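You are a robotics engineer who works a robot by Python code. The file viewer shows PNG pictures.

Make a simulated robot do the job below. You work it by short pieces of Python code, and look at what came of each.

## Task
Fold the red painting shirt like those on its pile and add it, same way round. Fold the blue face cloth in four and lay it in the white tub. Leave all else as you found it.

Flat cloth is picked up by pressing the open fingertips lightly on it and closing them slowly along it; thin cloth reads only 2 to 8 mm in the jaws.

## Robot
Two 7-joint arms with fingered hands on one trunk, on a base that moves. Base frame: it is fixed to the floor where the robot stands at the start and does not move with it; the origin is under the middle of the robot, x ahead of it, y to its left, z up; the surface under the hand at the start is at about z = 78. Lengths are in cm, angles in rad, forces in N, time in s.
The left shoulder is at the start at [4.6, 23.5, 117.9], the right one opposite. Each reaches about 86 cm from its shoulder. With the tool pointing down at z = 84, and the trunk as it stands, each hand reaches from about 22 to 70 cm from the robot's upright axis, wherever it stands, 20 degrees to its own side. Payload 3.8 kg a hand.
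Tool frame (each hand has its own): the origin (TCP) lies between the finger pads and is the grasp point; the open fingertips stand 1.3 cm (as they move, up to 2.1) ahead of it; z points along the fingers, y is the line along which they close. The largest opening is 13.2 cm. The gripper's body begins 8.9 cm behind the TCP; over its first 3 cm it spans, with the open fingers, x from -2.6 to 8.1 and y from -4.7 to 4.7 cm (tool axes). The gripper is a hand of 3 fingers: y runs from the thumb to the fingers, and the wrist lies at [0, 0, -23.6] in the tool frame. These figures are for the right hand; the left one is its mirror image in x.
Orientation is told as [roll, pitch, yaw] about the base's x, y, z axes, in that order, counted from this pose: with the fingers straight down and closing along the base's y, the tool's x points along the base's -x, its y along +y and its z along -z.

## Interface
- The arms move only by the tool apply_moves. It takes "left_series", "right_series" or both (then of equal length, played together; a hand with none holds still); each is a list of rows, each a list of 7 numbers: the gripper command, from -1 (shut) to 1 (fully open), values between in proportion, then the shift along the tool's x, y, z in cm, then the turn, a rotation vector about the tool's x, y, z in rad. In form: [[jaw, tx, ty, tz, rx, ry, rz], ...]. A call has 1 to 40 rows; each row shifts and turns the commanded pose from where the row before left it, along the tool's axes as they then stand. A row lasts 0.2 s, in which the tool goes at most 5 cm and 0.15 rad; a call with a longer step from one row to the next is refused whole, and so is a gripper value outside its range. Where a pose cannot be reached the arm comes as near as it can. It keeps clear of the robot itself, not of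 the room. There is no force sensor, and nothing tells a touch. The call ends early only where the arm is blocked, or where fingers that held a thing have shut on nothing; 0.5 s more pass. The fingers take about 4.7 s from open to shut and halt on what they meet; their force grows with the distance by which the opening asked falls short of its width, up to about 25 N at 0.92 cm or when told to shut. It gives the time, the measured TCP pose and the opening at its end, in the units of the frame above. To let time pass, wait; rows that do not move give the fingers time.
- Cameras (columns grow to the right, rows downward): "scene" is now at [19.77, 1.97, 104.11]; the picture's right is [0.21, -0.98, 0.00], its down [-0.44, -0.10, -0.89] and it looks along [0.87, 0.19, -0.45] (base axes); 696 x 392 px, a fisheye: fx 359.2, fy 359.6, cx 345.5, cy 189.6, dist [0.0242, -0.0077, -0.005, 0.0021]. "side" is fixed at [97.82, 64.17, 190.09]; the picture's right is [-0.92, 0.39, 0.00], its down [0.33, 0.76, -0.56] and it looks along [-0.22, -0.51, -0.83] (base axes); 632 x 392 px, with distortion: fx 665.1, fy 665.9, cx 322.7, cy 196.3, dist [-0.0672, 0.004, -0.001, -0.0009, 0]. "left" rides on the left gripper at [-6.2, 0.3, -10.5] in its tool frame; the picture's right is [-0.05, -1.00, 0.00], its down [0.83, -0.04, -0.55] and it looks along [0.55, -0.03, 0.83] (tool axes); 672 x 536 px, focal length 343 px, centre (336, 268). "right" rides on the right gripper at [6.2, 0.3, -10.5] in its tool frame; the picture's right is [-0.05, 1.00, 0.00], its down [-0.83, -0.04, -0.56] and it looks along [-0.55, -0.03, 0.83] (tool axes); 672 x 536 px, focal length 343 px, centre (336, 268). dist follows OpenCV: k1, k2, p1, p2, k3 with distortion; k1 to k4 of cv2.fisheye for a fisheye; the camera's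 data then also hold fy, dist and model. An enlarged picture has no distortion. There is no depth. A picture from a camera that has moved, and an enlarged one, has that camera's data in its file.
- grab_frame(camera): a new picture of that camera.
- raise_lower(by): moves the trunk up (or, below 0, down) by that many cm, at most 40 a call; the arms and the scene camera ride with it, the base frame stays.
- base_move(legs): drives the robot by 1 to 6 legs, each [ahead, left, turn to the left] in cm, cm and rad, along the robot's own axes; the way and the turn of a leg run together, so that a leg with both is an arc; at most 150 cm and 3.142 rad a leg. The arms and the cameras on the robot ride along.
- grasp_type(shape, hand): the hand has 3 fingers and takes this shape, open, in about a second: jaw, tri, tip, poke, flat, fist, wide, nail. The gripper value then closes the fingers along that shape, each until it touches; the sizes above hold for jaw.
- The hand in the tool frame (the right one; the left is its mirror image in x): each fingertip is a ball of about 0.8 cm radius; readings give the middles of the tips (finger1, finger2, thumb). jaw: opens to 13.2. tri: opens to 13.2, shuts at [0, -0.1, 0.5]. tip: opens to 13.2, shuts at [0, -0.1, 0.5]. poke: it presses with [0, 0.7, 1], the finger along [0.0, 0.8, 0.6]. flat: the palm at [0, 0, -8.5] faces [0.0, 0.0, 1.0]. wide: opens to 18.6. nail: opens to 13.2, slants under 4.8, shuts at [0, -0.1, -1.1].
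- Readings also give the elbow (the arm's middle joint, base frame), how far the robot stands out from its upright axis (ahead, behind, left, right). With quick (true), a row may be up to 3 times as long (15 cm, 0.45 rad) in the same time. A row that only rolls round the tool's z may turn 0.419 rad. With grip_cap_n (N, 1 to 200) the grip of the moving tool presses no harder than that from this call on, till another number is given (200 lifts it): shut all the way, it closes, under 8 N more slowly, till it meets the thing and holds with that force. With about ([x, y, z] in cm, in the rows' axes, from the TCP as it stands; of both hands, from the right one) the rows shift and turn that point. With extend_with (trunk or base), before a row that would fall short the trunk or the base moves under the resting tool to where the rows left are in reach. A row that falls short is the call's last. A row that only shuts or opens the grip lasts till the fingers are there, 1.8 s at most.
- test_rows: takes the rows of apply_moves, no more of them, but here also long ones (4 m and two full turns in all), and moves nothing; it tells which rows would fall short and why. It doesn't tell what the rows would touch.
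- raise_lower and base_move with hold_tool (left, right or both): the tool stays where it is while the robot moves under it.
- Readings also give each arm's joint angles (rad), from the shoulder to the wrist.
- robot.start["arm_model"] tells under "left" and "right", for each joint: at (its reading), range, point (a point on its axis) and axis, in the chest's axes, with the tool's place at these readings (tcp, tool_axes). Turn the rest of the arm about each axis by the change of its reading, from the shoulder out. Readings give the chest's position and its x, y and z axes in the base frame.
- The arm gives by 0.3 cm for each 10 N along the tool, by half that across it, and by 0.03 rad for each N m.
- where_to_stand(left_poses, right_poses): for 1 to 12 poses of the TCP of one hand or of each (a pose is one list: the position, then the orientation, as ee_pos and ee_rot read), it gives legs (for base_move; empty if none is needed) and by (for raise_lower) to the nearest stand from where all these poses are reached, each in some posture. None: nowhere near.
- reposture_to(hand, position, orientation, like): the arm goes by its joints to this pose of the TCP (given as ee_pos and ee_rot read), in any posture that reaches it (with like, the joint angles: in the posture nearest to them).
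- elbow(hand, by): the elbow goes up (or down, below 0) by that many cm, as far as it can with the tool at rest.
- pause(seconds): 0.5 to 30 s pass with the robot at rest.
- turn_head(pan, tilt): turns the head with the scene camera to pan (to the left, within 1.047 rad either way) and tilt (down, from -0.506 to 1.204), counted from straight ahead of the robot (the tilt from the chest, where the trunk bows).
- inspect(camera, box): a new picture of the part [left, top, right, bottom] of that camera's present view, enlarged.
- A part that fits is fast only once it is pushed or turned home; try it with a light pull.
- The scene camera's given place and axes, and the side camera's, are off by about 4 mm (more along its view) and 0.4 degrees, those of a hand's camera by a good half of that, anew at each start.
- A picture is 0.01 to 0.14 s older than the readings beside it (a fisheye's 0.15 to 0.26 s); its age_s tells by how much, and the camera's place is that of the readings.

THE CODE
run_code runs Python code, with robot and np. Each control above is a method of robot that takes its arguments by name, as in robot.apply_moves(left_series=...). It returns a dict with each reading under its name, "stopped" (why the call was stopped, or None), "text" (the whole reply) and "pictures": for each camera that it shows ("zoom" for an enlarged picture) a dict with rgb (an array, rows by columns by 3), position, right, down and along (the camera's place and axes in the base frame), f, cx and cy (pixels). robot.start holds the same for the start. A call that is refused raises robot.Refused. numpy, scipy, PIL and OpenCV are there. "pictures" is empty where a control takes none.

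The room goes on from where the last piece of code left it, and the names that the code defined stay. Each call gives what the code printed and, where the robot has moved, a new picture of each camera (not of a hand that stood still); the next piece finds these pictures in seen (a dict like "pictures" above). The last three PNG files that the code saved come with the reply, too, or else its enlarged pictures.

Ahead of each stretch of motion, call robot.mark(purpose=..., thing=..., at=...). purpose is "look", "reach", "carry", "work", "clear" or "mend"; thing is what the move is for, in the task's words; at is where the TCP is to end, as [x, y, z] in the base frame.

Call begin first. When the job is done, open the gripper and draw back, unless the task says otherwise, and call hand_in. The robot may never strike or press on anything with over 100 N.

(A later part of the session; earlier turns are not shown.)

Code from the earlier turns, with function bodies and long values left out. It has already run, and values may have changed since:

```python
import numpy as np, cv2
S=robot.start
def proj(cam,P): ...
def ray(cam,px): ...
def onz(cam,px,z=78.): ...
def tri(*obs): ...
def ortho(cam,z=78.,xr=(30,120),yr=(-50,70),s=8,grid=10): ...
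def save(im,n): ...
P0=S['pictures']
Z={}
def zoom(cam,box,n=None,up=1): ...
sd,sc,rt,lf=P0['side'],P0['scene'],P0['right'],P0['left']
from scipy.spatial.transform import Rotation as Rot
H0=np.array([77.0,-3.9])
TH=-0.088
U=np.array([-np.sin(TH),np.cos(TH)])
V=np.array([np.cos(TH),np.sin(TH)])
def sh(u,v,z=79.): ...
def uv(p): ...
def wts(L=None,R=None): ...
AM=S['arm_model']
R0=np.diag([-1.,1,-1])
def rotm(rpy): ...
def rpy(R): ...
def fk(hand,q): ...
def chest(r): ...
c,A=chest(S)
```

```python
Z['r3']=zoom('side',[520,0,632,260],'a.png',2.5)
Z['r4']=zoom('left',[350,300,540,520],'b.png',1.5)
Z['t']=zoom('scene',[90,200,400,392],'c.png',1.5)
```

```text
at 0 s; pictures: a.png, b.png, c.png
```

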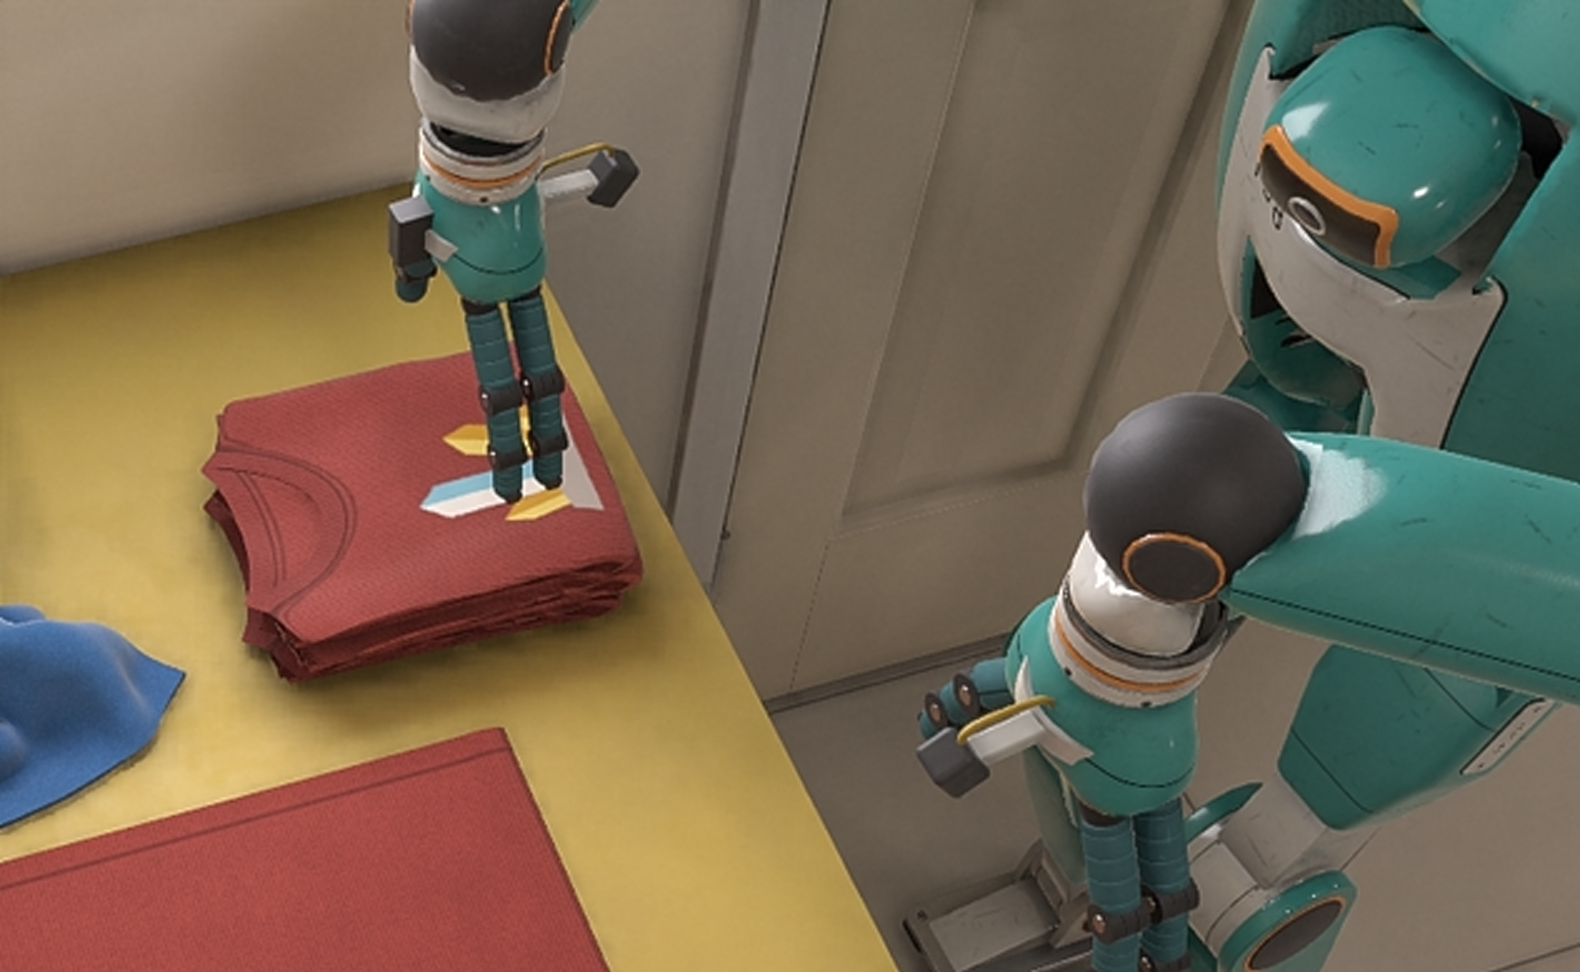

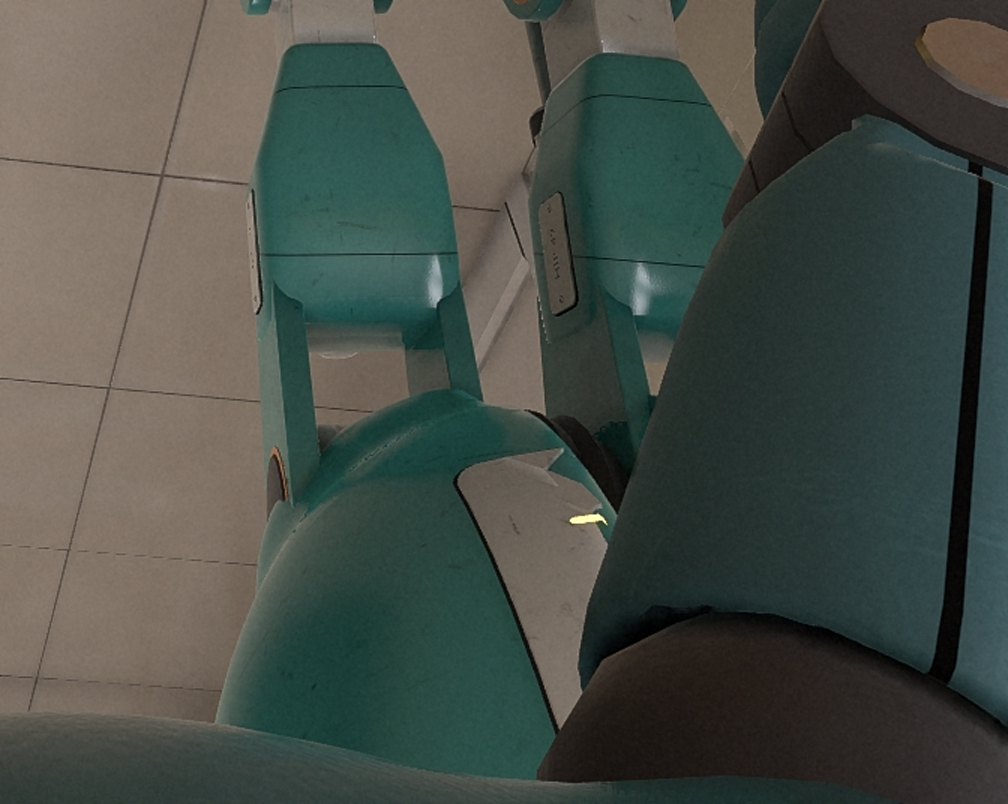

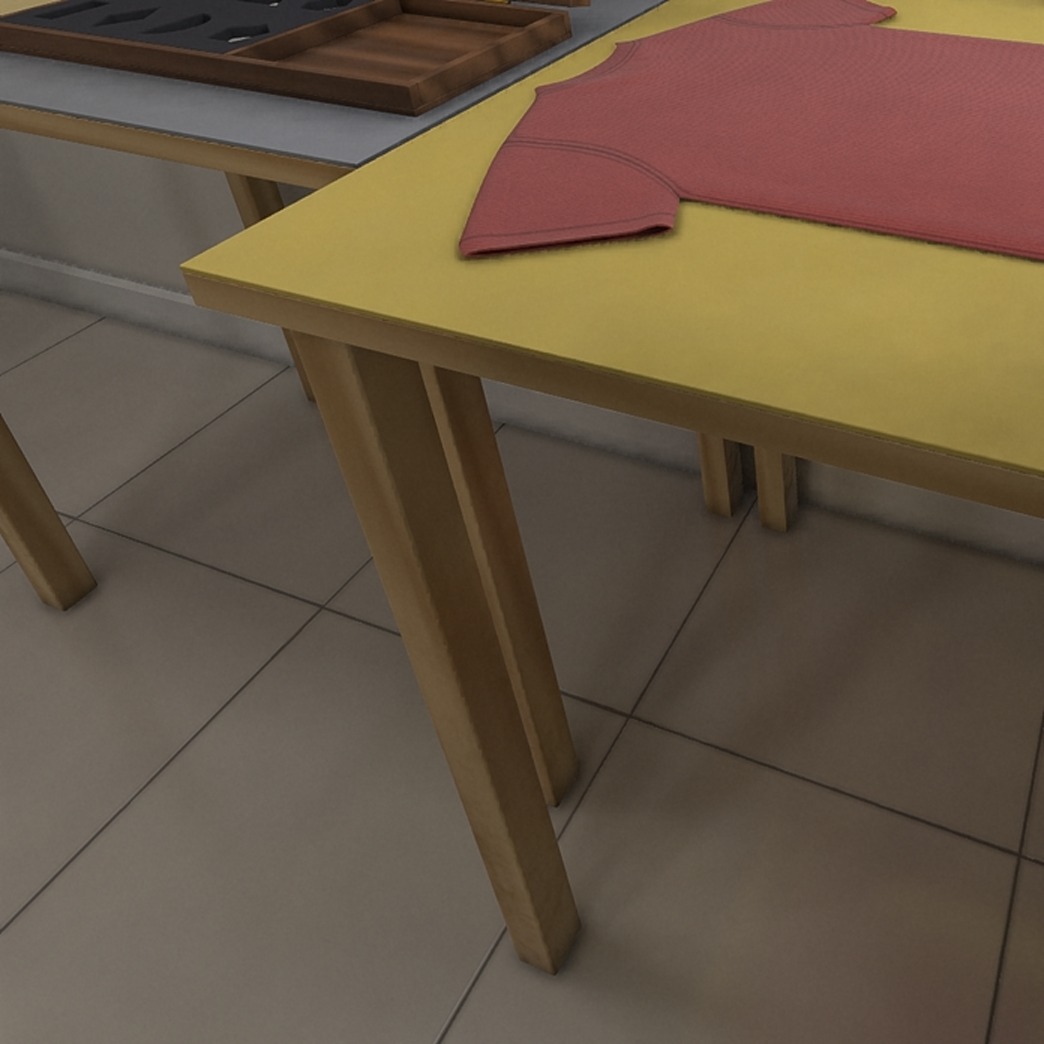

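```python
def ony(cam,px,y):
    w=ray(cam,px); o=cam['position']; return o+w*(y-o[1])/w[1]
c4=Z['r4']
print('thigh low L',tri((c4,(288/1.5,47/1.5)),(Z['r3'],(1335/2.5,828/2.5))))
print('thigh low R',tri((c4,(378/1.5,45/1.5)),(Z['r3'],(1280/2.5,778/2.5))))
# stereo by the two like thighs: same x,z, shifted in y
def pair(a,b,dy):
    c2=dict(c4); c2['position']=c4['position']+np.array([0,dy,0])
    return tri((c4,np.array(a)/1.5),(c2,np.array(b)/1.5))
for dy in (19,21,22):
    print(dy,pair((288,47),(592,55),dy),pair((275,283),(605,292),dy),pair((252,190),(555,192),dy))
for y in (0,2,4): print('belly',ony(c4,(450/1.5,392/1.5),y),ony(c4,(562/1.5,448/1.5),y),ony(c4,(590/1.5,519/1.5),y))
print('leg foot',onz(Z['t'],(555/1.5,975/1.5),0),onz(Z['t'],(582/1.5,925/1.5),0))
print('corner',onz(Z['t'],(182/1.5,266/1.5),77.9),onz(lf,(106,100),77.9),onz(lf,(671,186),77.9))
print('head',tri((Z['r3'],(1305/2.5,215/2.5))) if 0 else ony(Z['r3'],(1305/2.5,215/2.5),2))
```

```text
thigh low L (array([ 8.45, 13.46, 57.32]), [0.43, 0.43])
thigh low R (array([ 8.91,  8.47, 56.98]), [0.09, 0.09])
19 (array([ 5.44, 12.81, 53.21]), [0.11, 0.11]) (array([-1.73, 14.11, 65.32]), [0.04, 0.04]) (array([-2.03, 14.62, 57.86]), [0.25, 0.25])
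21 (array([ 0.12, 11.3 , 47.07]), [0.12, 0.12]) (array([-7.81, 12.74, 60.45]), [0.04, 0.04]) (array([-8.14, 13.3 , 52.2 ]), [0.28, 0.28])
22 (array([-2.54, 10.54, 43.99]), [0.13, 0.13]) (array([-10.85,  12.05,  58.02]), [0.04, 0.04]) (array([-11.2 ,  12.64,  49.37]), [0.29, 0.29])
belly [-16.92   0.    61.59] [-3.12  0.   74.13] [-2.62  0.   78.17]
belly [-11.55   2.    65.27] [ 1.23  2.   76.89] [ 1.69  2.   80.63]
belly [-6.19  4.   68.95] [ 5.59  4.   79.65] [ 6.01  4.   83.09]
leg foot [52.54 40.29  0.  ] [56.52 39.8   0.  ]
corner [50.38 45.93 77.9 ] [50.31 47.11 77.9 ] [45.3  -8.02 77.9 ]
head [ 21.15   2.   105.69]
at 0 s; pictures: none, as the robot has not moved
```

```python
from scipy.optimize import least_squares
def Rz(a): return Rot.from_rotvec([0,0,a]).as_matrix()
U3=np.array([U[0],U[1],0]); V3=np.array([V[0],V[1],0]); Z3=np.array([0,0,1.])
def ori(yaw,lean=0.,dirv=None):
    # tool down with given yaw, its body leaned by 'lean' toward horizontal direction dirv
    R=Rz(yaw)@R0
    if lean:
        d=np.array([dirv[0],dirv[1],0.]); d/=np.linalg.norm(d)
        R=Rot.from_rotvec(np.cross(Z3,d)*lean).as_matrix()@R
    return R
c0,A0=chest(S)
def ik(hand,base,p,R,q0=None,dz=0):
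    B=Rz(base[2]); c=B@c0+np.array([base[0],base[1],dz]); A=B@A0
    pl=A.T@(p-c); Rl=A.T@R
    rg=np.array(AM[hand]['range']); q0=np.array(S[hand+'_joint angles'] if q0 is None else q0)
    q0=np.clip(q0,rg[:,0]+.05,rg[:,1]-.05)
    def f(q):
        a,b,_,_=fk(hand,q); return np.r_[a-pl,20*Rot.from_matrix(b@Rl.T).as_rotvec(),0.03*(q-q0)]
    s=least_squares(f,q0,bounds=(rg[:,0]+.03,rg[:,1]-.03))
    _,_,pts,_=fk(hand,s.x)
    return round(float(np.linalg.norm(s.fun[:6])),2),s.x,c+A@pts[3]
Y=np.pi/2+TH
for base in [(29,12,-.083),(32,12,-.083),(36,12,-.083)]:
    print(base)
    for n,h,p,R in [('nearL','left',sh(32,-21),ori(Y)),('nearR','right',sh(2,-14),ori(Y)),
        ('nearL end','left',sh(32,3,80),ori(Y,.4,V)),('nearR end','right',sh(2,-4,80),ori(Y,.4,V)),
        ('farL','left',sh(32,22.5),ori(Y)),('farR','right',sh(2,15),ori(Y)),
        ('farL end','left',sh(32,-3,80),ori(Y,.7,-V)),('farR end','right',sh(2,4,80),ori(Y,.7,-V))]:
        print('  ',n,*ik(h,base,p,R))
```

```text
(29, 12, -0.083)
   nearL 0.0 [ 1.1   1.19 -1.32  2.4  -2.06  1.38  1.49] [ 56.54  58.8  109.63]
   nearR 0.0 [ 1.13  0.77 -1.15  2.07  1.11 -1.6  -1.67] [ 55.   -29.43 102.98]
   nearL end 0.0 [ 1.57  0.63 -1.61  0.83 -1.2   1.55  0.46] [ 67.14  39.91 112.18]
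   nearR end 0.0 [ 1.24  0.51 -0.93  1.23  1.38 -1.84 -2.24] [ 59.14 -21.17 102.85]
   farL 4.42 [ 1.57  0.34 -1.48  0.19 -1.42  1.16  0.16] [ 66.74  30.9  109.91]
   farR 0.41 [ 1.6   0.17 -1.4   0.19  1.62 -1.31 -2.81] [ 62.75  -7.48 109.78]
   farL end 0.11 [ 1.16  1.12 -1.48  2.22 -2.83  1.24  1.69] [ 58.13  57.1  109.22]
   farR end 0.0 [ 1.29  0.78 -1.43  1.9   0.43 -1.31 -1.5 ] [ 57.42 -28.33 106.44]
(32, 12, -0.083)
   nearL 0.0 [ 1.59  1.16 -1.95  2.48 -2.14  1.08  1.79] [ 64.26  54.85 118.09]
   nearR 0.0 [ 1.11  0.79 -1.18  2.17  1.08 -1.62 -1.59] [ 57.4  -30.01 102.69]
   nearL end 0.0 [ 1.58  0.73 -1.65  1.08 -1.18  1.47  0.58] [ 69.74  42.99 113.65]
   nearR end 0.0 [ 1.18  0.56 -0.93  1.4   1.4  -1.84 -2.14] [ 60.92 -23.21 101.97]
   farL 2.48 [ 1.57  0.33 -1.49  0.19 -1.4   1.23  0.16] [ 69.7   30.7  109.86]
   farR 0.0 [ 1.43  0.37 -1.    0.73  1.17 -1.47 -2.54] [ 65.07 -15.25 106.9 ]
   farL end 0.7 [ 1.21  1.13 -1.56  2.3  -2.83  1.3   1.76] [ 61.52  56.97 110.1 ]
   farR end 0.0 [ 1.27  0.8  -1.46  2.    0.4  -1.37 -1.45] [ 59.87 -29.04 106.22]
(36, 12, -0.083)
   nearL 1.82 [ 2.06  0.74 -2.54  2.48 -2.35  0.63  2.33] [ 73.27  40.47 126.68]
   nearR 0.0 [ 1.08  0.8  -1.23  2.3   1.04 -1.64 -1.48] [ 60.72 -30.48 102.2 ]
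   nearL end 0.0 [ 1.59  0.83 -1.69  1.33 -1.19  1.39  0.71] [ 73.03  45.82 115.09]
   nearR end 0.0 [ 1.12  0.62 -0.94  1.59  1.42 -1.83 -2.03] [ 63.33 -25.42 101.05]
   farL 0.0 [ 1.57  0.38 -1.52  0.3  -1.38  1.3   0.23] [ 73.93  32.1  110.12]
   farR 0.0 [ 1.34  0.5  -1.03  1.08  1.18 -1.51 -2.36] [ 67.66 -20.18 105.58]
   farL end 1.46 [ 1.75  0.92 -2.22  2.39 -2.83  1.31  2.32] [ 72.3   47.82 119.29]
   farR end 0.0 [ 1.25  0.81 -1.5   2.13  0.35 -1.46 -1.37] [ 63.28 -29.67 105.85]
at 0 s; pictures: none, as the robot has not moved
```

```python
HS=('left','right')
last=S
CMD={h:[np.array(S[h+'_ee_pos'],float),rotm(S[h+'_ee_rot']),13.2] for h in HS}
def sync(r=None,hands=HS):
    r=r or last
    for h in hands: CMD[h][0]=np.array(r[h+'_ee_pos'],float); CMD[h][1]=rotm(r[h+'_ee_rot'])
def jaw(w): return float(np.clip(w/6.6-1,-1,1))
def rows_of(h,path):
    p,R,_=CMD[h]; out=[]
    for q,Q,w in path:
        out.append([jaw(w)]+[float(x) for x in R.T@(q-p)]+[float(x) for x in Rot.from_matrix(R.T@Q).as_rotvec()]); p,R=q,Q
    return out
def ease(s): return s*s*(3-2*s)
def slerp(R,Q,s): return R@Rot.from_rotvec(Rot.from_matrix(R.T@Q).as_rotvec()*s).as_matrix()
def seg(a,b,n,e=True,wnow=False):
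    out=[]
    for i in range(1,n+1):
        s=ease(i/n) if e else i/n
        out.append((a[0]+(b[0]-a[0])*s,slerp(a[1],b[1],s),b[2] if wnow else a[2]+(b[2]-a[2])*i/n))
    return out
def report(r):
    print('t',r['t'],'stopped',r['stopped'],'base',r['robot x, y, heading'],'chest',r['chest position'],'out',r['stands out'])
    for h in HS:
        p=np.array(r[h+'_ee_pos']); e=Rot.from_matrix(rotm(r[h+'_ee_rot'])@CMD[h][1].T).as_rotvec()
        print(' ',h,p,'err',p-CMD[h][0],'rot err',(e*100).round(1),'w',r[h+'_grip_width'],'elbow',r[h+'_elbow'],'q',np.array(r[h+'_joint angles']),'\n      tips',r[h+'_fingertips'])
def test(L=None,R=None):
    kw={}
    if L: kw['left_series']=rows_of('left',L)
    if R: kw['right_series']=rows_of('right',R)
    r=robot.test_rows(**kw); print(r['text']); return r
def go(L=None,R=None,quiet=False,**k):
    global last
    n=max(len(L or []),len(R or []))
    if L: L=list(L)+[L[-1]]*(n-len(L))
    if R: R=list(R)+[R[-1]]*(n-len(R))
    for i in range(0,n,40):
        kw=dict(k)
        if L: kw['left_series']=rows_of('left',L[i:i+40])
        if R: kw['right_series']=rows_of('right',R[i:i+40])
        last=robot.apply_moves(**kw)
        if L: CMD['left']=list(L[i:i+40][-1])
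        if R: CMD['right']=list(R[i:i+40][-1])
        if last['stopped']: print('STOPPED',last['text']); break
    if not quiet: report(last)
    return last
def mark(purpose,thing,at): robot.mark(purpose=purpose,thing=thing,at=[float(x) for x in at])
L=seg(CMD['left'],(sh(32,-22.5,87),ori(Y),3.6),18,wnow=True)
R=seg(CMD['right'],(sh(2.2,-15,87),ori(Y),3.0),18,wnow=True)
t=test(L,R)
```

```text
every row is in reach
left fingertips at the last pose, as now bent (base frame): [[50.1, 31.8, 86.5], [49.9, 29.4, 86.5], [64.9, 29.3, 86.6]]
right fingertips at the last pose, as now bent (base frame): [[54.8, -0.9, 86.5], [55.0, 1.5, 86.5], [69.7, -1.1, 86.6]]
at 0 s; pictures: scene, side
```

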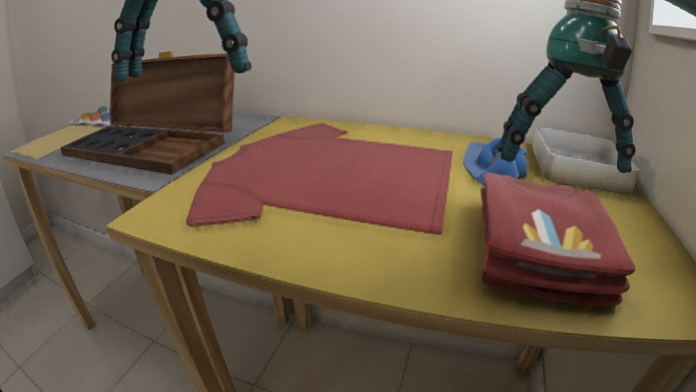

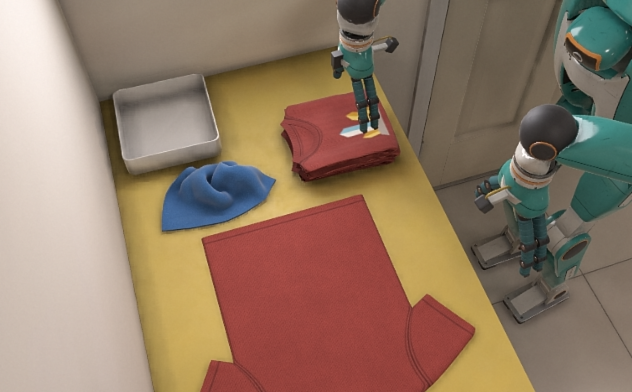

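```python
mark('reach','red painting shirt',sh(32,-22.5,87))
go(L,R)
V1={h:last['pictures'][h] for h in HS}
last=robot.base_move(legs=[[28.3,10.7,-0.083]],hold_tool='both'); report(last)
last=robot.turn_head(pan=0.1,tilt=0.85); print(last['text'])
```

```text
t 5.1 stopped None base [-0.11, 0.19, 0.001] chest [0.24, -0.0, 116.36] out [68.0, 28.0, 49.0, 32.0]
  left [57.42 29.98 86.97] err [ 0.02  0.03 -0.03] rot err [-0.3  0.   0.2] w 3.47 elbow [31.31, 41.98, 118.61] q [ 1.63  1.04 -1.56  1.26 -1.4   1.28  0.44] 
      tips [[-1.24, 2.56, 0.53], [1.28, 2.57, 0.5], [-0.07, -2.63, 0.54]]
  right [62.03 -0.53 87.03] err [-0.22 -0.14  0.03] rot err [-0.3  0.   0.2] w 2.89 elbow [34.58, -11.8, 114.0] q [ 1.76  0.06 -1.29  0.2   1.53 -1.46 -2.57] 
      tips [[1.2, 2.34, 0.54], [-1.15, 2.36, 0.49], [-0.03, -2.39, 0.41]]
Traceback (most recent call last):
  File "code12", line 4, in <module>
    V1={h:last['pictures'][h] for h in HS}
          ~~~~~~~~~~~~~~~~^^^
KeyError: 'left'
at 5 s; pictures: scene, right, left, side
```

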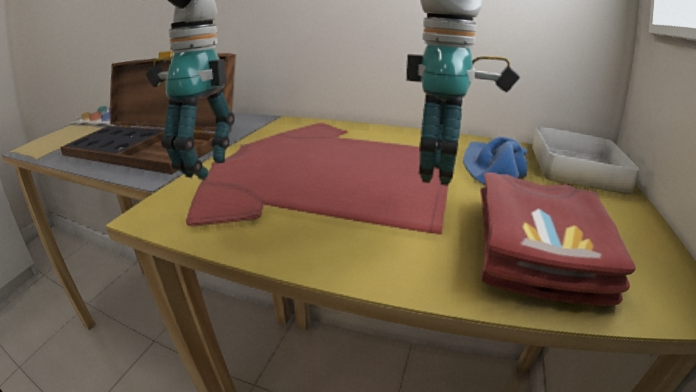

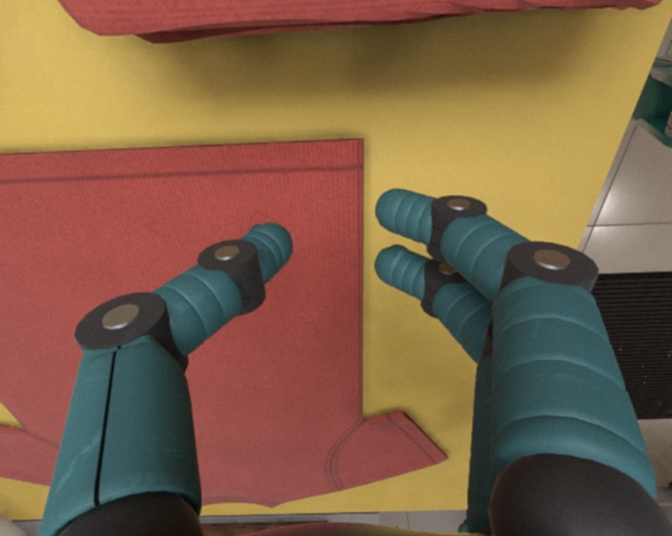

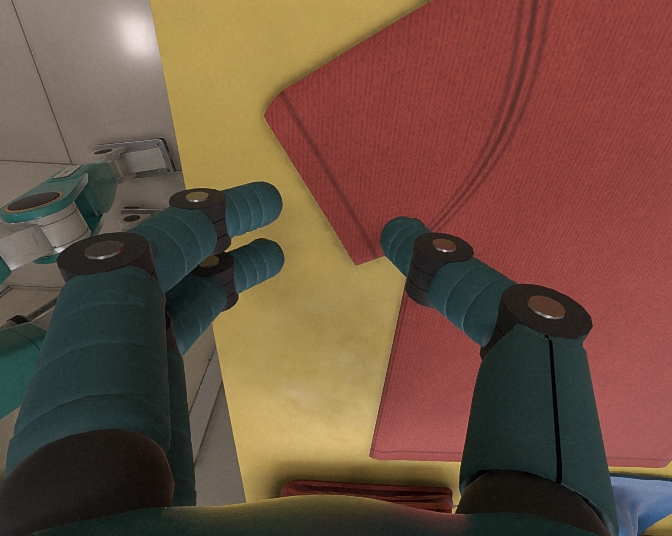

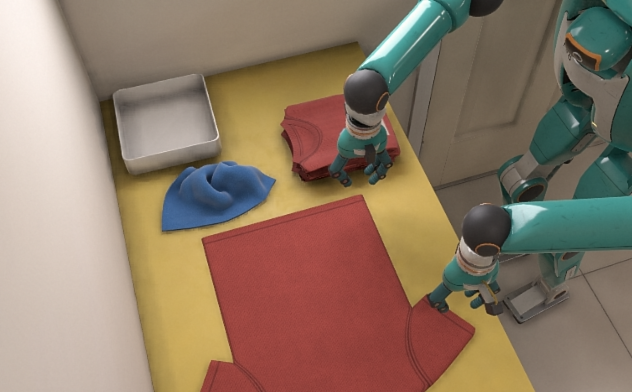

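```python
V1=dict(seen)
print('hem corner',tri((V1['right'],(363,139)),(P0['right'],(510,183))),tri((V1['right'],(363,139)),(V1['left'],(370,458)),(sd,(362,194.5))))
print('cuff top',tri((V1['left'],(264,116)),(P0['left'],(265,63))),onz(V1['left'],(264,116),78.2))
print('cuff low',tri((V1['left'],(356,265)),(V1['right'],(402,410)),(sd,(427,294))))
last=robot.base_move(legs=[[28.3,10.7,-0.083]],hold_tool='both'); report(last)
last=robot.turn_head(pan=0.1,tilt=0.85); print(last['text'])
```

```text
hem corner (array([60.4 , -1.97, 77.63]), [0.05, 0.05]) (array([60.33, -2.24, 77.93]), [0.23, 0.35, 0.38])
cuff top (array([53.78, 32.91, 77.94]), [0.14, 0.14]) [53.7  33.01 78.2 ]
cuff low (array([58.82, 22.88, 77.91]), [0.51, 0.26, 0.45])
t 5.6 stopped None base [-0.11, 0.19, 0.001] chest [0.24, -0.01, 116.36] out [68.0, 28.0, 49.0, 32.0]
  left [57.41 29.97 86.96] err [ 0.01  0.02 -0.04] rot err [-0.3  0.   0.1] w 3.47 elbow [31.31, 41.98, 118.61] q [ 1.63  1.04 -1.56  1.26 -1.4   1.28  0.44] 
      tips [[-1.24, 2.56, 0.53], [1.28, 2.57, 0.5], [-0.07, -2.63, 0.54]]
  right [62.02 -0.51 87.01] err [-0.23 -0.12  0.01] rot err [-0.3  0.1  0.2] w 2.89 elbow [34.58, -11.8, 114.0] q [ 1.76  0.06 -1.29  0.2   1.53 -1.46 -2.57] 
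      tips [[1.2, 2.34, 0.54], [-1.15, 2.36, 0.49], [-0.03, -2.39, 0.41]]
t: 6.9
left_ee_pos: [57.42, 29.98, 86.97]
left_ee_rot: [0.0, 0.003, 1.484]
left_grip_width: 3.47
left_shape: jaw
left_fingertips: [[-1.24, 2.56, 0.53], [1.28, 2.57, 0.5], [-0.07, -2.63, 0.54]]
left_joint angles: [1.627, 1.045, -1.562, 1.258, -1.398, 1.279, 0.443]
left_elbow: [31.18, 42.12, 118.61]
right_ee_pos: [62.02, -0.51, 87.01]
right_ee_rot: [0.001, 0.003, 1.485]
right_grip_width: 2.89
right_shape: jaw
right_fingertips: [[1.2, 2.34, 0.54], [-1.15, 2.36, 0.49], [-0.03, -2.39, 0.41]]
right_joint angles: [1.759, 0.063, -1.286, 0.204, 1.534, -1.463, -2.566]
right_elbow: [34.58, -11.8, 114.0]
trunk travel left (down, up): [-45.9, 2.3]
robot x, y, heading: [-0.11, 0.19, 0.001]
stands out: [68.0, 28.0, 49.0, 32.0]
chest position: [0.25, -0.01, 116.36]
chest axes: [[0.9737, 0.0, -0.2277], [0.0, 1.0, 0.0], [0.2277, 0.0, 0.9737]]
head pan, tilt: [0.101, 0.852]
at 7 s; pictures: scene, side
```

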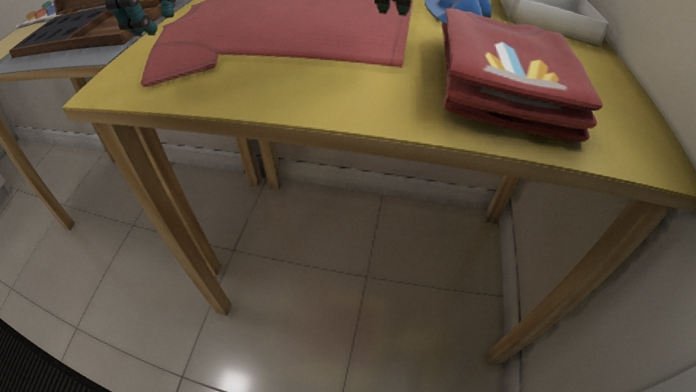

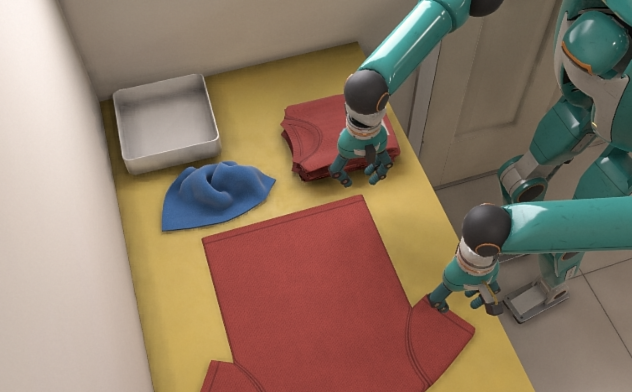

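```python
last=robot.base_move(legs=[[10,1,0],[18.3,9.7,-0.083]],hold_tool='both'); print(last['text'][:400]); report(last)
```

```text
t: 13.3
left_ee_pos: [57.69, 29.71, 86.97]
left_ee_rot: [-0.004, 0.005, 1.478]
left_grip_width: 3.47
left_shape: jaw
left_fingertips: [[-1.24, 2.56, 0.53], [1.28, 2.57, 0.5], [-0.07, -2.63, 0.54]]
left_joint angles: [1.604, 1.429, -1.628, 2.456, -1.752, 1.196, 1.377]
left_elbow: [51.98, 57.0, 121.91]
right_ee_pos: [62.11, -0.83, 86.97]
right_ee_rot: [0.004, -0.002, 1.48]
right_grip_width: 2.89
rig
t 13.3 stopped None base [25.43, 8.62, -0.07] chest [25.91, 8.54, 116.26] out [44.0, 28.0, 57.0, 42.0]
  left [57.69 29.71 86.97] err [ 0.29 -0.24 -0.03] rot err [-0.5 -0.4 -0.5] w 3.47 elbow [51.98, 57.0, 121.91] q [ 1.6   1.43 -1.63  2.46 -1.75  1.2   1.38] 
      tips [[-1.24, 2.56, 0.53], [1.28, 2.57, 0.5], [-0.07, -2.63, 0.54]]
  right [62.11 -0.83 86.97] err [-0.14 -0.44 -0.03] rot err [ 0.2  0.4 -0.3] w 2.89 elbow [57.1, -30.19, 113.61] q [ 1.53  0.81 -1.32  2.05  1.42 -1.49 -1.55] 
      tips [[1.2, 2.34, 0.54], [-1.15, 2.36, 0.49], [-0.03, -2.39, 0.41]]
at 13 s; pictures: scene, right, side
```

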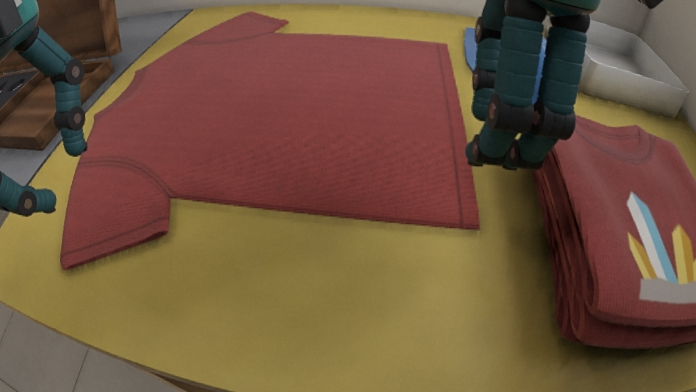

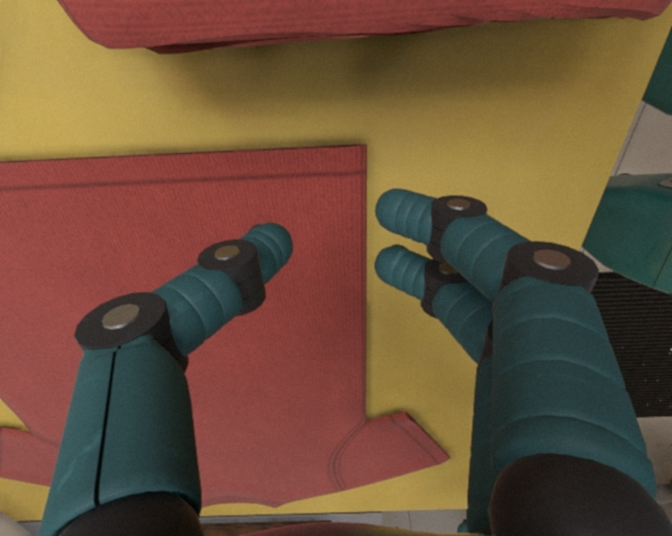

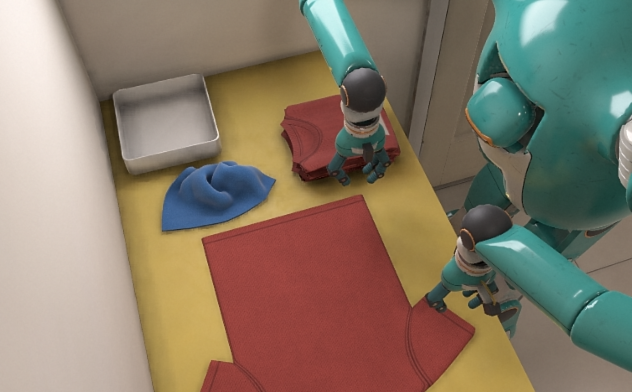

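```python
print(last['text'][400:])
sync()
cl=robot.grab_frame(camera='left')['pictures']['left']; cr=seen['right']
def shortho(cam,z=78.2,ur=(-8,48),vr=(-30,30),s=12,grid=5):
    vs=vr[1]-(np.arange(int((vr[1]-vr[0])*s))+.5)/s; us=ur[1]-(np.arange(int((ur[1]-ur[0])*s))+.5)/s
    Vv,Uu=np.meshgrid(vs,us,indexing='ij'); XY=H0+Uu[...,None]*U+Vv[...,None]*V
    P=np.concatenate([XY,np.full(Uu.shape+(1,),z)],-1)
    m=proj(cam,P).astype(np.float32)
    im=cv2.remap(np.ascontiguousarray(cam['rgb']),m[...,0],m[...,1],cv2.INTER_CUBIC); ov=im.copy()
    for x in range(int(np.ceil(vr[0]/grid)*grid),int(vr[1])+1,grid):
        r=int((vr[1]-x)*s); cv2.line(ov,(0,r),(im.shape[1],r),(255,255,255),1)
        for a in (im,ov): cv2.putText(a,str(x),(2,r-2),0,.45,(0,255,255),1)
    for y in range(int(np.ceil(ur[0]/grid)*grid),int(ur[1])+1,grid):
        c=int((ur[1]-y)*s); cv2.line(ov,(c,0),(c,im.shape[0]),(255,255,255),1)
        for a in (im,ov): cv2.putText(a,str(y),(c+2,12),0,.45,(0,255,255),1)
    return cv2.addWeighted(im,.75,ov,.25,0)
save(shortho(cl,s=16),'a.png'); save(shortho(cr,s=16),'b.png'); save(shortho(seen['scene'],s=16),'c.png')
```

```text
ht_shape: jaw
right_fingertips: [[1.2, 2.34, 0.54], [-1.15, 2.36, 0.49], [-0.03, -2.39, 0.41]]
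right_joint angles: [1.529, 0.805, -1.323, 2.051, 1.421, -1.485, -1.555]
right_elbow: [57.1, -30.19, 113.61]
trunk travel left (down, up): [-45.8, 2.4]
robot x, y, heading: [25.43, 8.62, -0.07]
stands out: [44.0, 28.0, 57.0, 42.0]
chest position: [25.91, 8.54, 116.26]
chest axes: [[0.9703, -0.0713, -0.231], [0.0733, 0.9973, 0.0002], [0.2304, -0.0172, 0.9729]]
head pan, tilt: [0.101, 0.852]
cut short: leg 2
at 13 s; pictures: a.png, b.png, c.png
```

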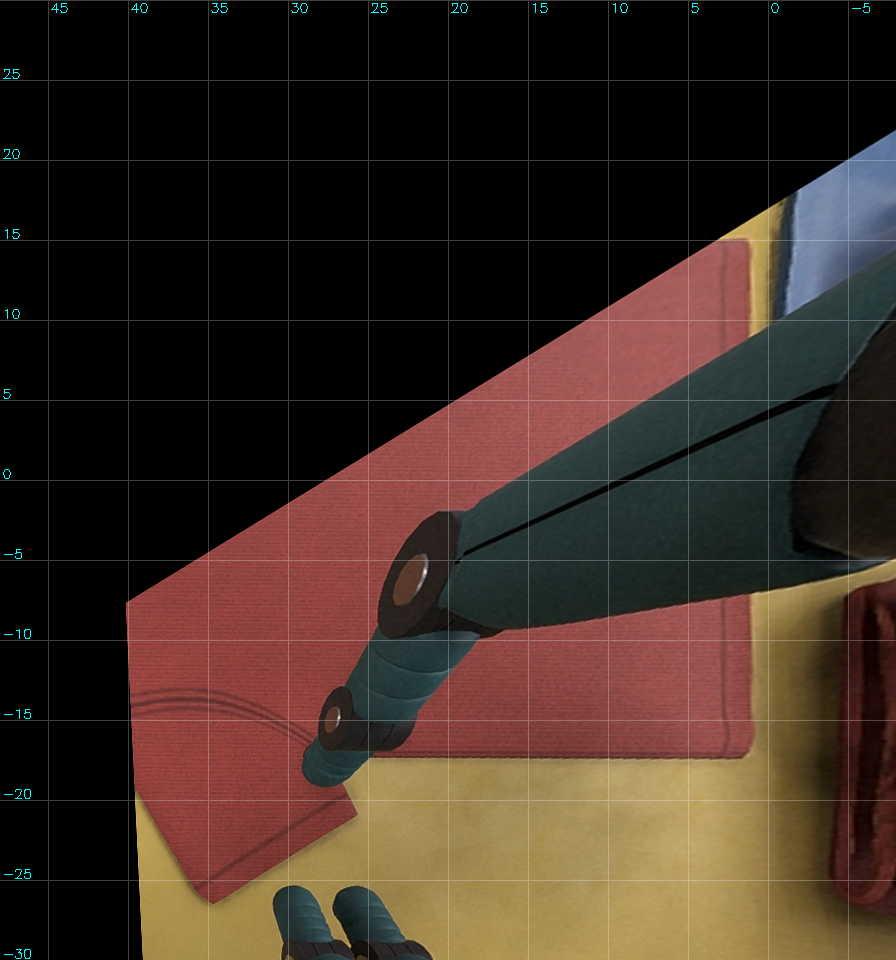

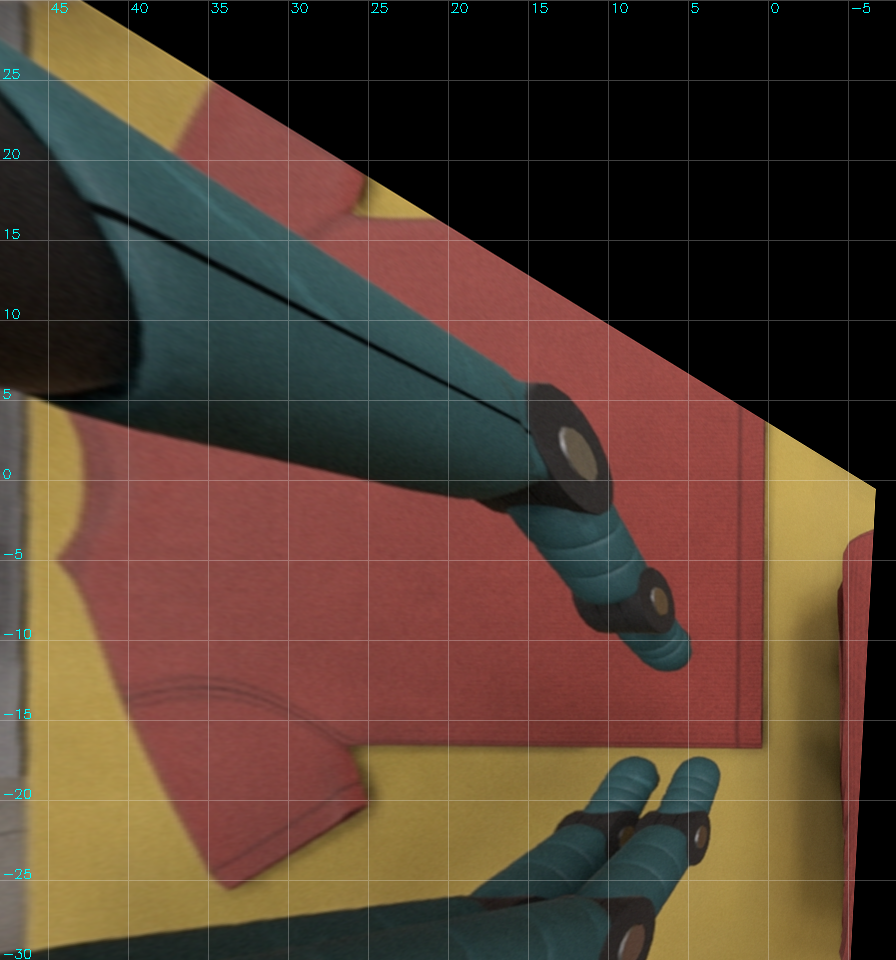

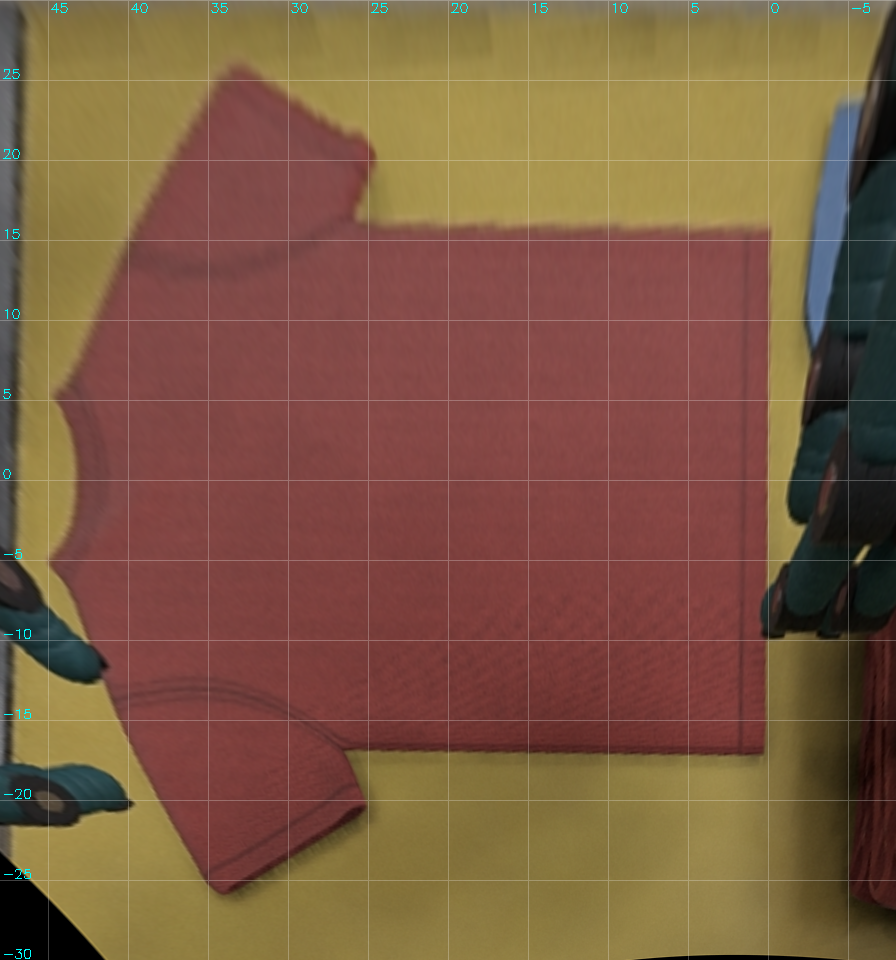

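```python
base=last['robot x, y, heading']
for n,h,p,R in [('nearL end','left',sh(32.5,2,80),ori(Y,.3,V)),('nearR end','right',sh(2,-4,80),ori(Y,.4,V))]:
    print('  ',n,*ik(h,base,p,R,last[h+'_joint angles']))
gL=sh(32.5,-21.7,80.3); gR=sh(2.4,-14.3,80.3)
mark('reach','red painting shirt',sh(32.5,-21.7,79.1))
L=seg(CMD['left'],(gL,ori(Y),3.6),7); R=seg(CMD['right'],(gR,ori(Y),3.0),7)
go(L,R)
cl0,cr0=cl,cr
```

```text
nearL end 0.0 [ 1.5   0.68 -1.45  0.82 -1.38  1.54  0.41] [ 62.63  39.17 111.36]
   nearR end 0.0 [ 1.47  0.44 -1.26  0.96  1.65 -1.65 -2.33] [ 59.02 -19.96 108.08]
t 15.1 stopped None base [25.44, 8.63, -0.07] chest [25.95, 8.57, 116.26] out [44.0, 28.0, 57.0, 41.0]
  left [58.19 30.42 80.3 ] err [-0.05  0.04  0.  ] rot err [-0.5 -0.4 -0.5] w 3.47 elbow [53.1, 56.48, 117.8] q [ 1.44  1.35 -1.68  2.36 -1.95  1.12  1.39] 
      tips [[-1.24, 2.56, 0.53], [1.28, 2.57, 0.5], [-0.07, -2.63, 0.54]]
  right [62.96 -0.25 80.31] err [-0.01  0.    0.01] rot err [ 0.   0.5 -0.3] w 2.89 elbow [56.99, -29.0, 109.69] q [ 1.44  0.73 -1.4   1.94  1.28 -1.41 -1.59] 
      tips [[1.2, 2.34, 0.54], [-1.15, 2.36, 0.49], [-0.03, -2.39, 0.41]]
at 15 s; pictures: scene, right, left, side
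```

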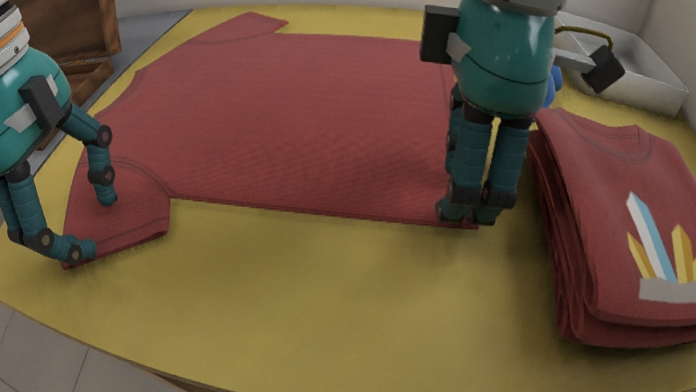

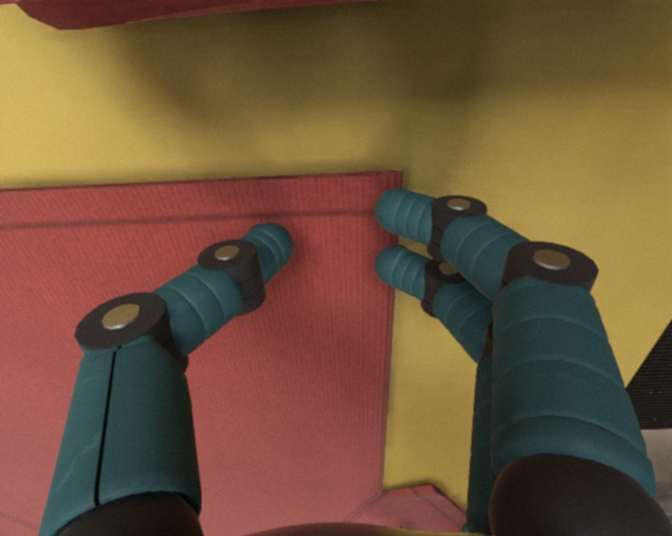

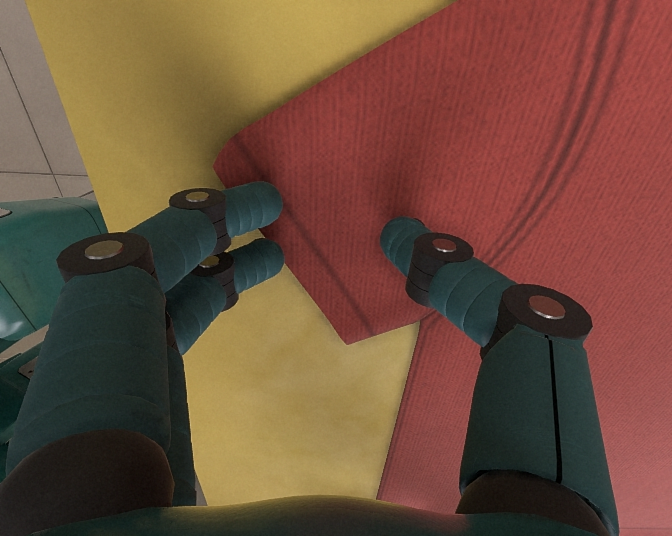

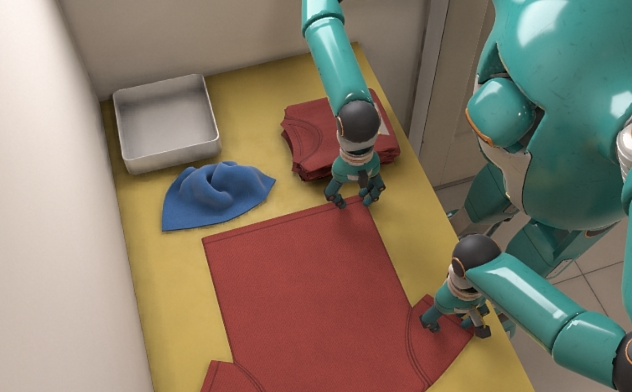

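```python
def match_tri(a,b,z0,pts,rad=1.6,zs=np.arange(76.8,79.6,.05)):
    # plane sweep: best height of patches about base-frame points
    out=[]
    ga=cv2.cvtColor(a['rgb'],cv2.COLOR_RGB2GRAY).astype(np.float32); gb=cv2.cvtColor(b['rgb'],cv2.COLOR_RGB2GRAY).astype(np.float32)
    g=np.arange(-rad,rad,.05); X,Yy=np.meshgrid(g,g)
    for p in pts:
        sc_=[]
        for z in zs:
            P=np.stack([p[0]+X,p[1]+Yy,np.full_like(X,z)],-1)
            ma=proj(a,P).astype(np.float32); mb=proj(b,P).astype(np.float32)
            A=cv2.remap(ga,ma[...,0],ma[...,1],cv2.INTER_LINEAR); B=cv2.remap(gb,mb[...,0],mb[...,1],cv2.INTER_LINEAR)
            sc_.append(np.corrcoef(A.ravel(),B.ravel())[0,1])
        i=int(np.argmax(sc_)); out.append((round(float(zs[i]),2),round(float(sc_[i]),2)))
    return out
print(tri((cr0,(367,145)),(seen['right'],(403,171))))
print(match_tri(cr0,seen['right'],78,[sh(0.3,-8),sh(0.3,-5),sh(0.3,-12),sh(0.3,-2)],rad=1.2))
print(match_tri(cl0,seen['left'],78,[sh(36,-13.5),sh(38,-21),sh(25.7,-20.9),sh(35.5,-25),sh(33,-14)],rad=1.2))
save(np.hstack([shortho(cl0,ur=(20,45),vr=(-30,-5),s=24),shortho(seen['left'],ur=(20,45),vr=(-30,-5),s=24)]),'a.png')
```

```text
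(array([60.28, -2.04, 78.35]), [0.0, 0.0])
[(78.9, 0.99), (78.8, 0.99), (78.85, 0.97), (76.8, 0.9)]
[(78.4, 0.94), (78.25, 0.98), (78.1, 0.98), (77.7, 0.81), (78.3, 0.91)]
at 15 s; pictures: a.png
```

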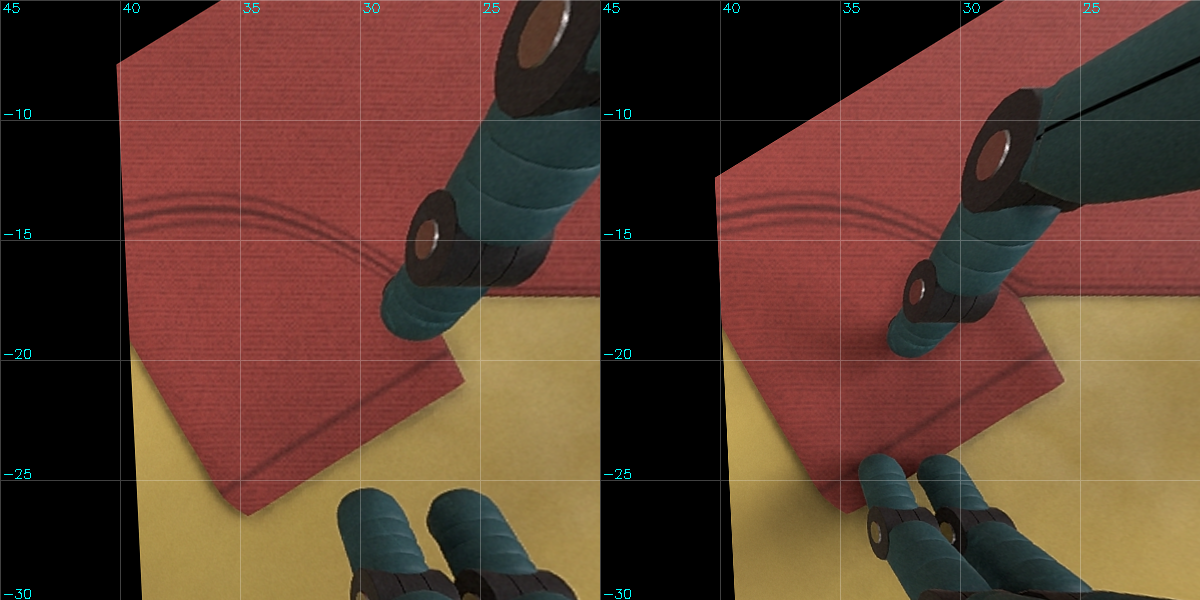

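```python
gL[2]=79.15; gR[2]=79.2
go(seg(CMD['left'],(gL,ori(Y),3.6),4),seg(CMD['right'],(gR,ori(Y),3.0),4))
```

```text
t 16.4 stopped None base [25.44, 8.63, -0.07] chest [25.93, 8.57, 116.2] out [44.0, 28.0, 57.0, 41.0]
  left [58.23 30.39 79.56] err [-0.01  0.01  0.41] rot err [-0.5  0.  -0.5] w 3.82 elbow [53.52, 56.2, 117.6] q [ 1.46  1.33 -1.71  2.34 -1.96  1.1   1.4 ] 
      tips [[-1.24, 2.56, 0.53], [1.28, 2.57, 0.5], [-0.05, -2.73, 0.38]]
  right [63.02 -0.23 79.45] err [0.05 0.02 0.25] rot err [ 0.2 -0.  -0.3] w 2.92 elbow [57.0, -28.91, 109.11] q [ 1.42  0.72 -1.41  1.93  1.26 -1.4  -1.59] 
      tips [[1.2, 2.34, 0.54], [-1.15, 2.36, 0.49], [-0.03, -2.39, 0.41]]
at 16 s; pictures: scene, right, left, side
```

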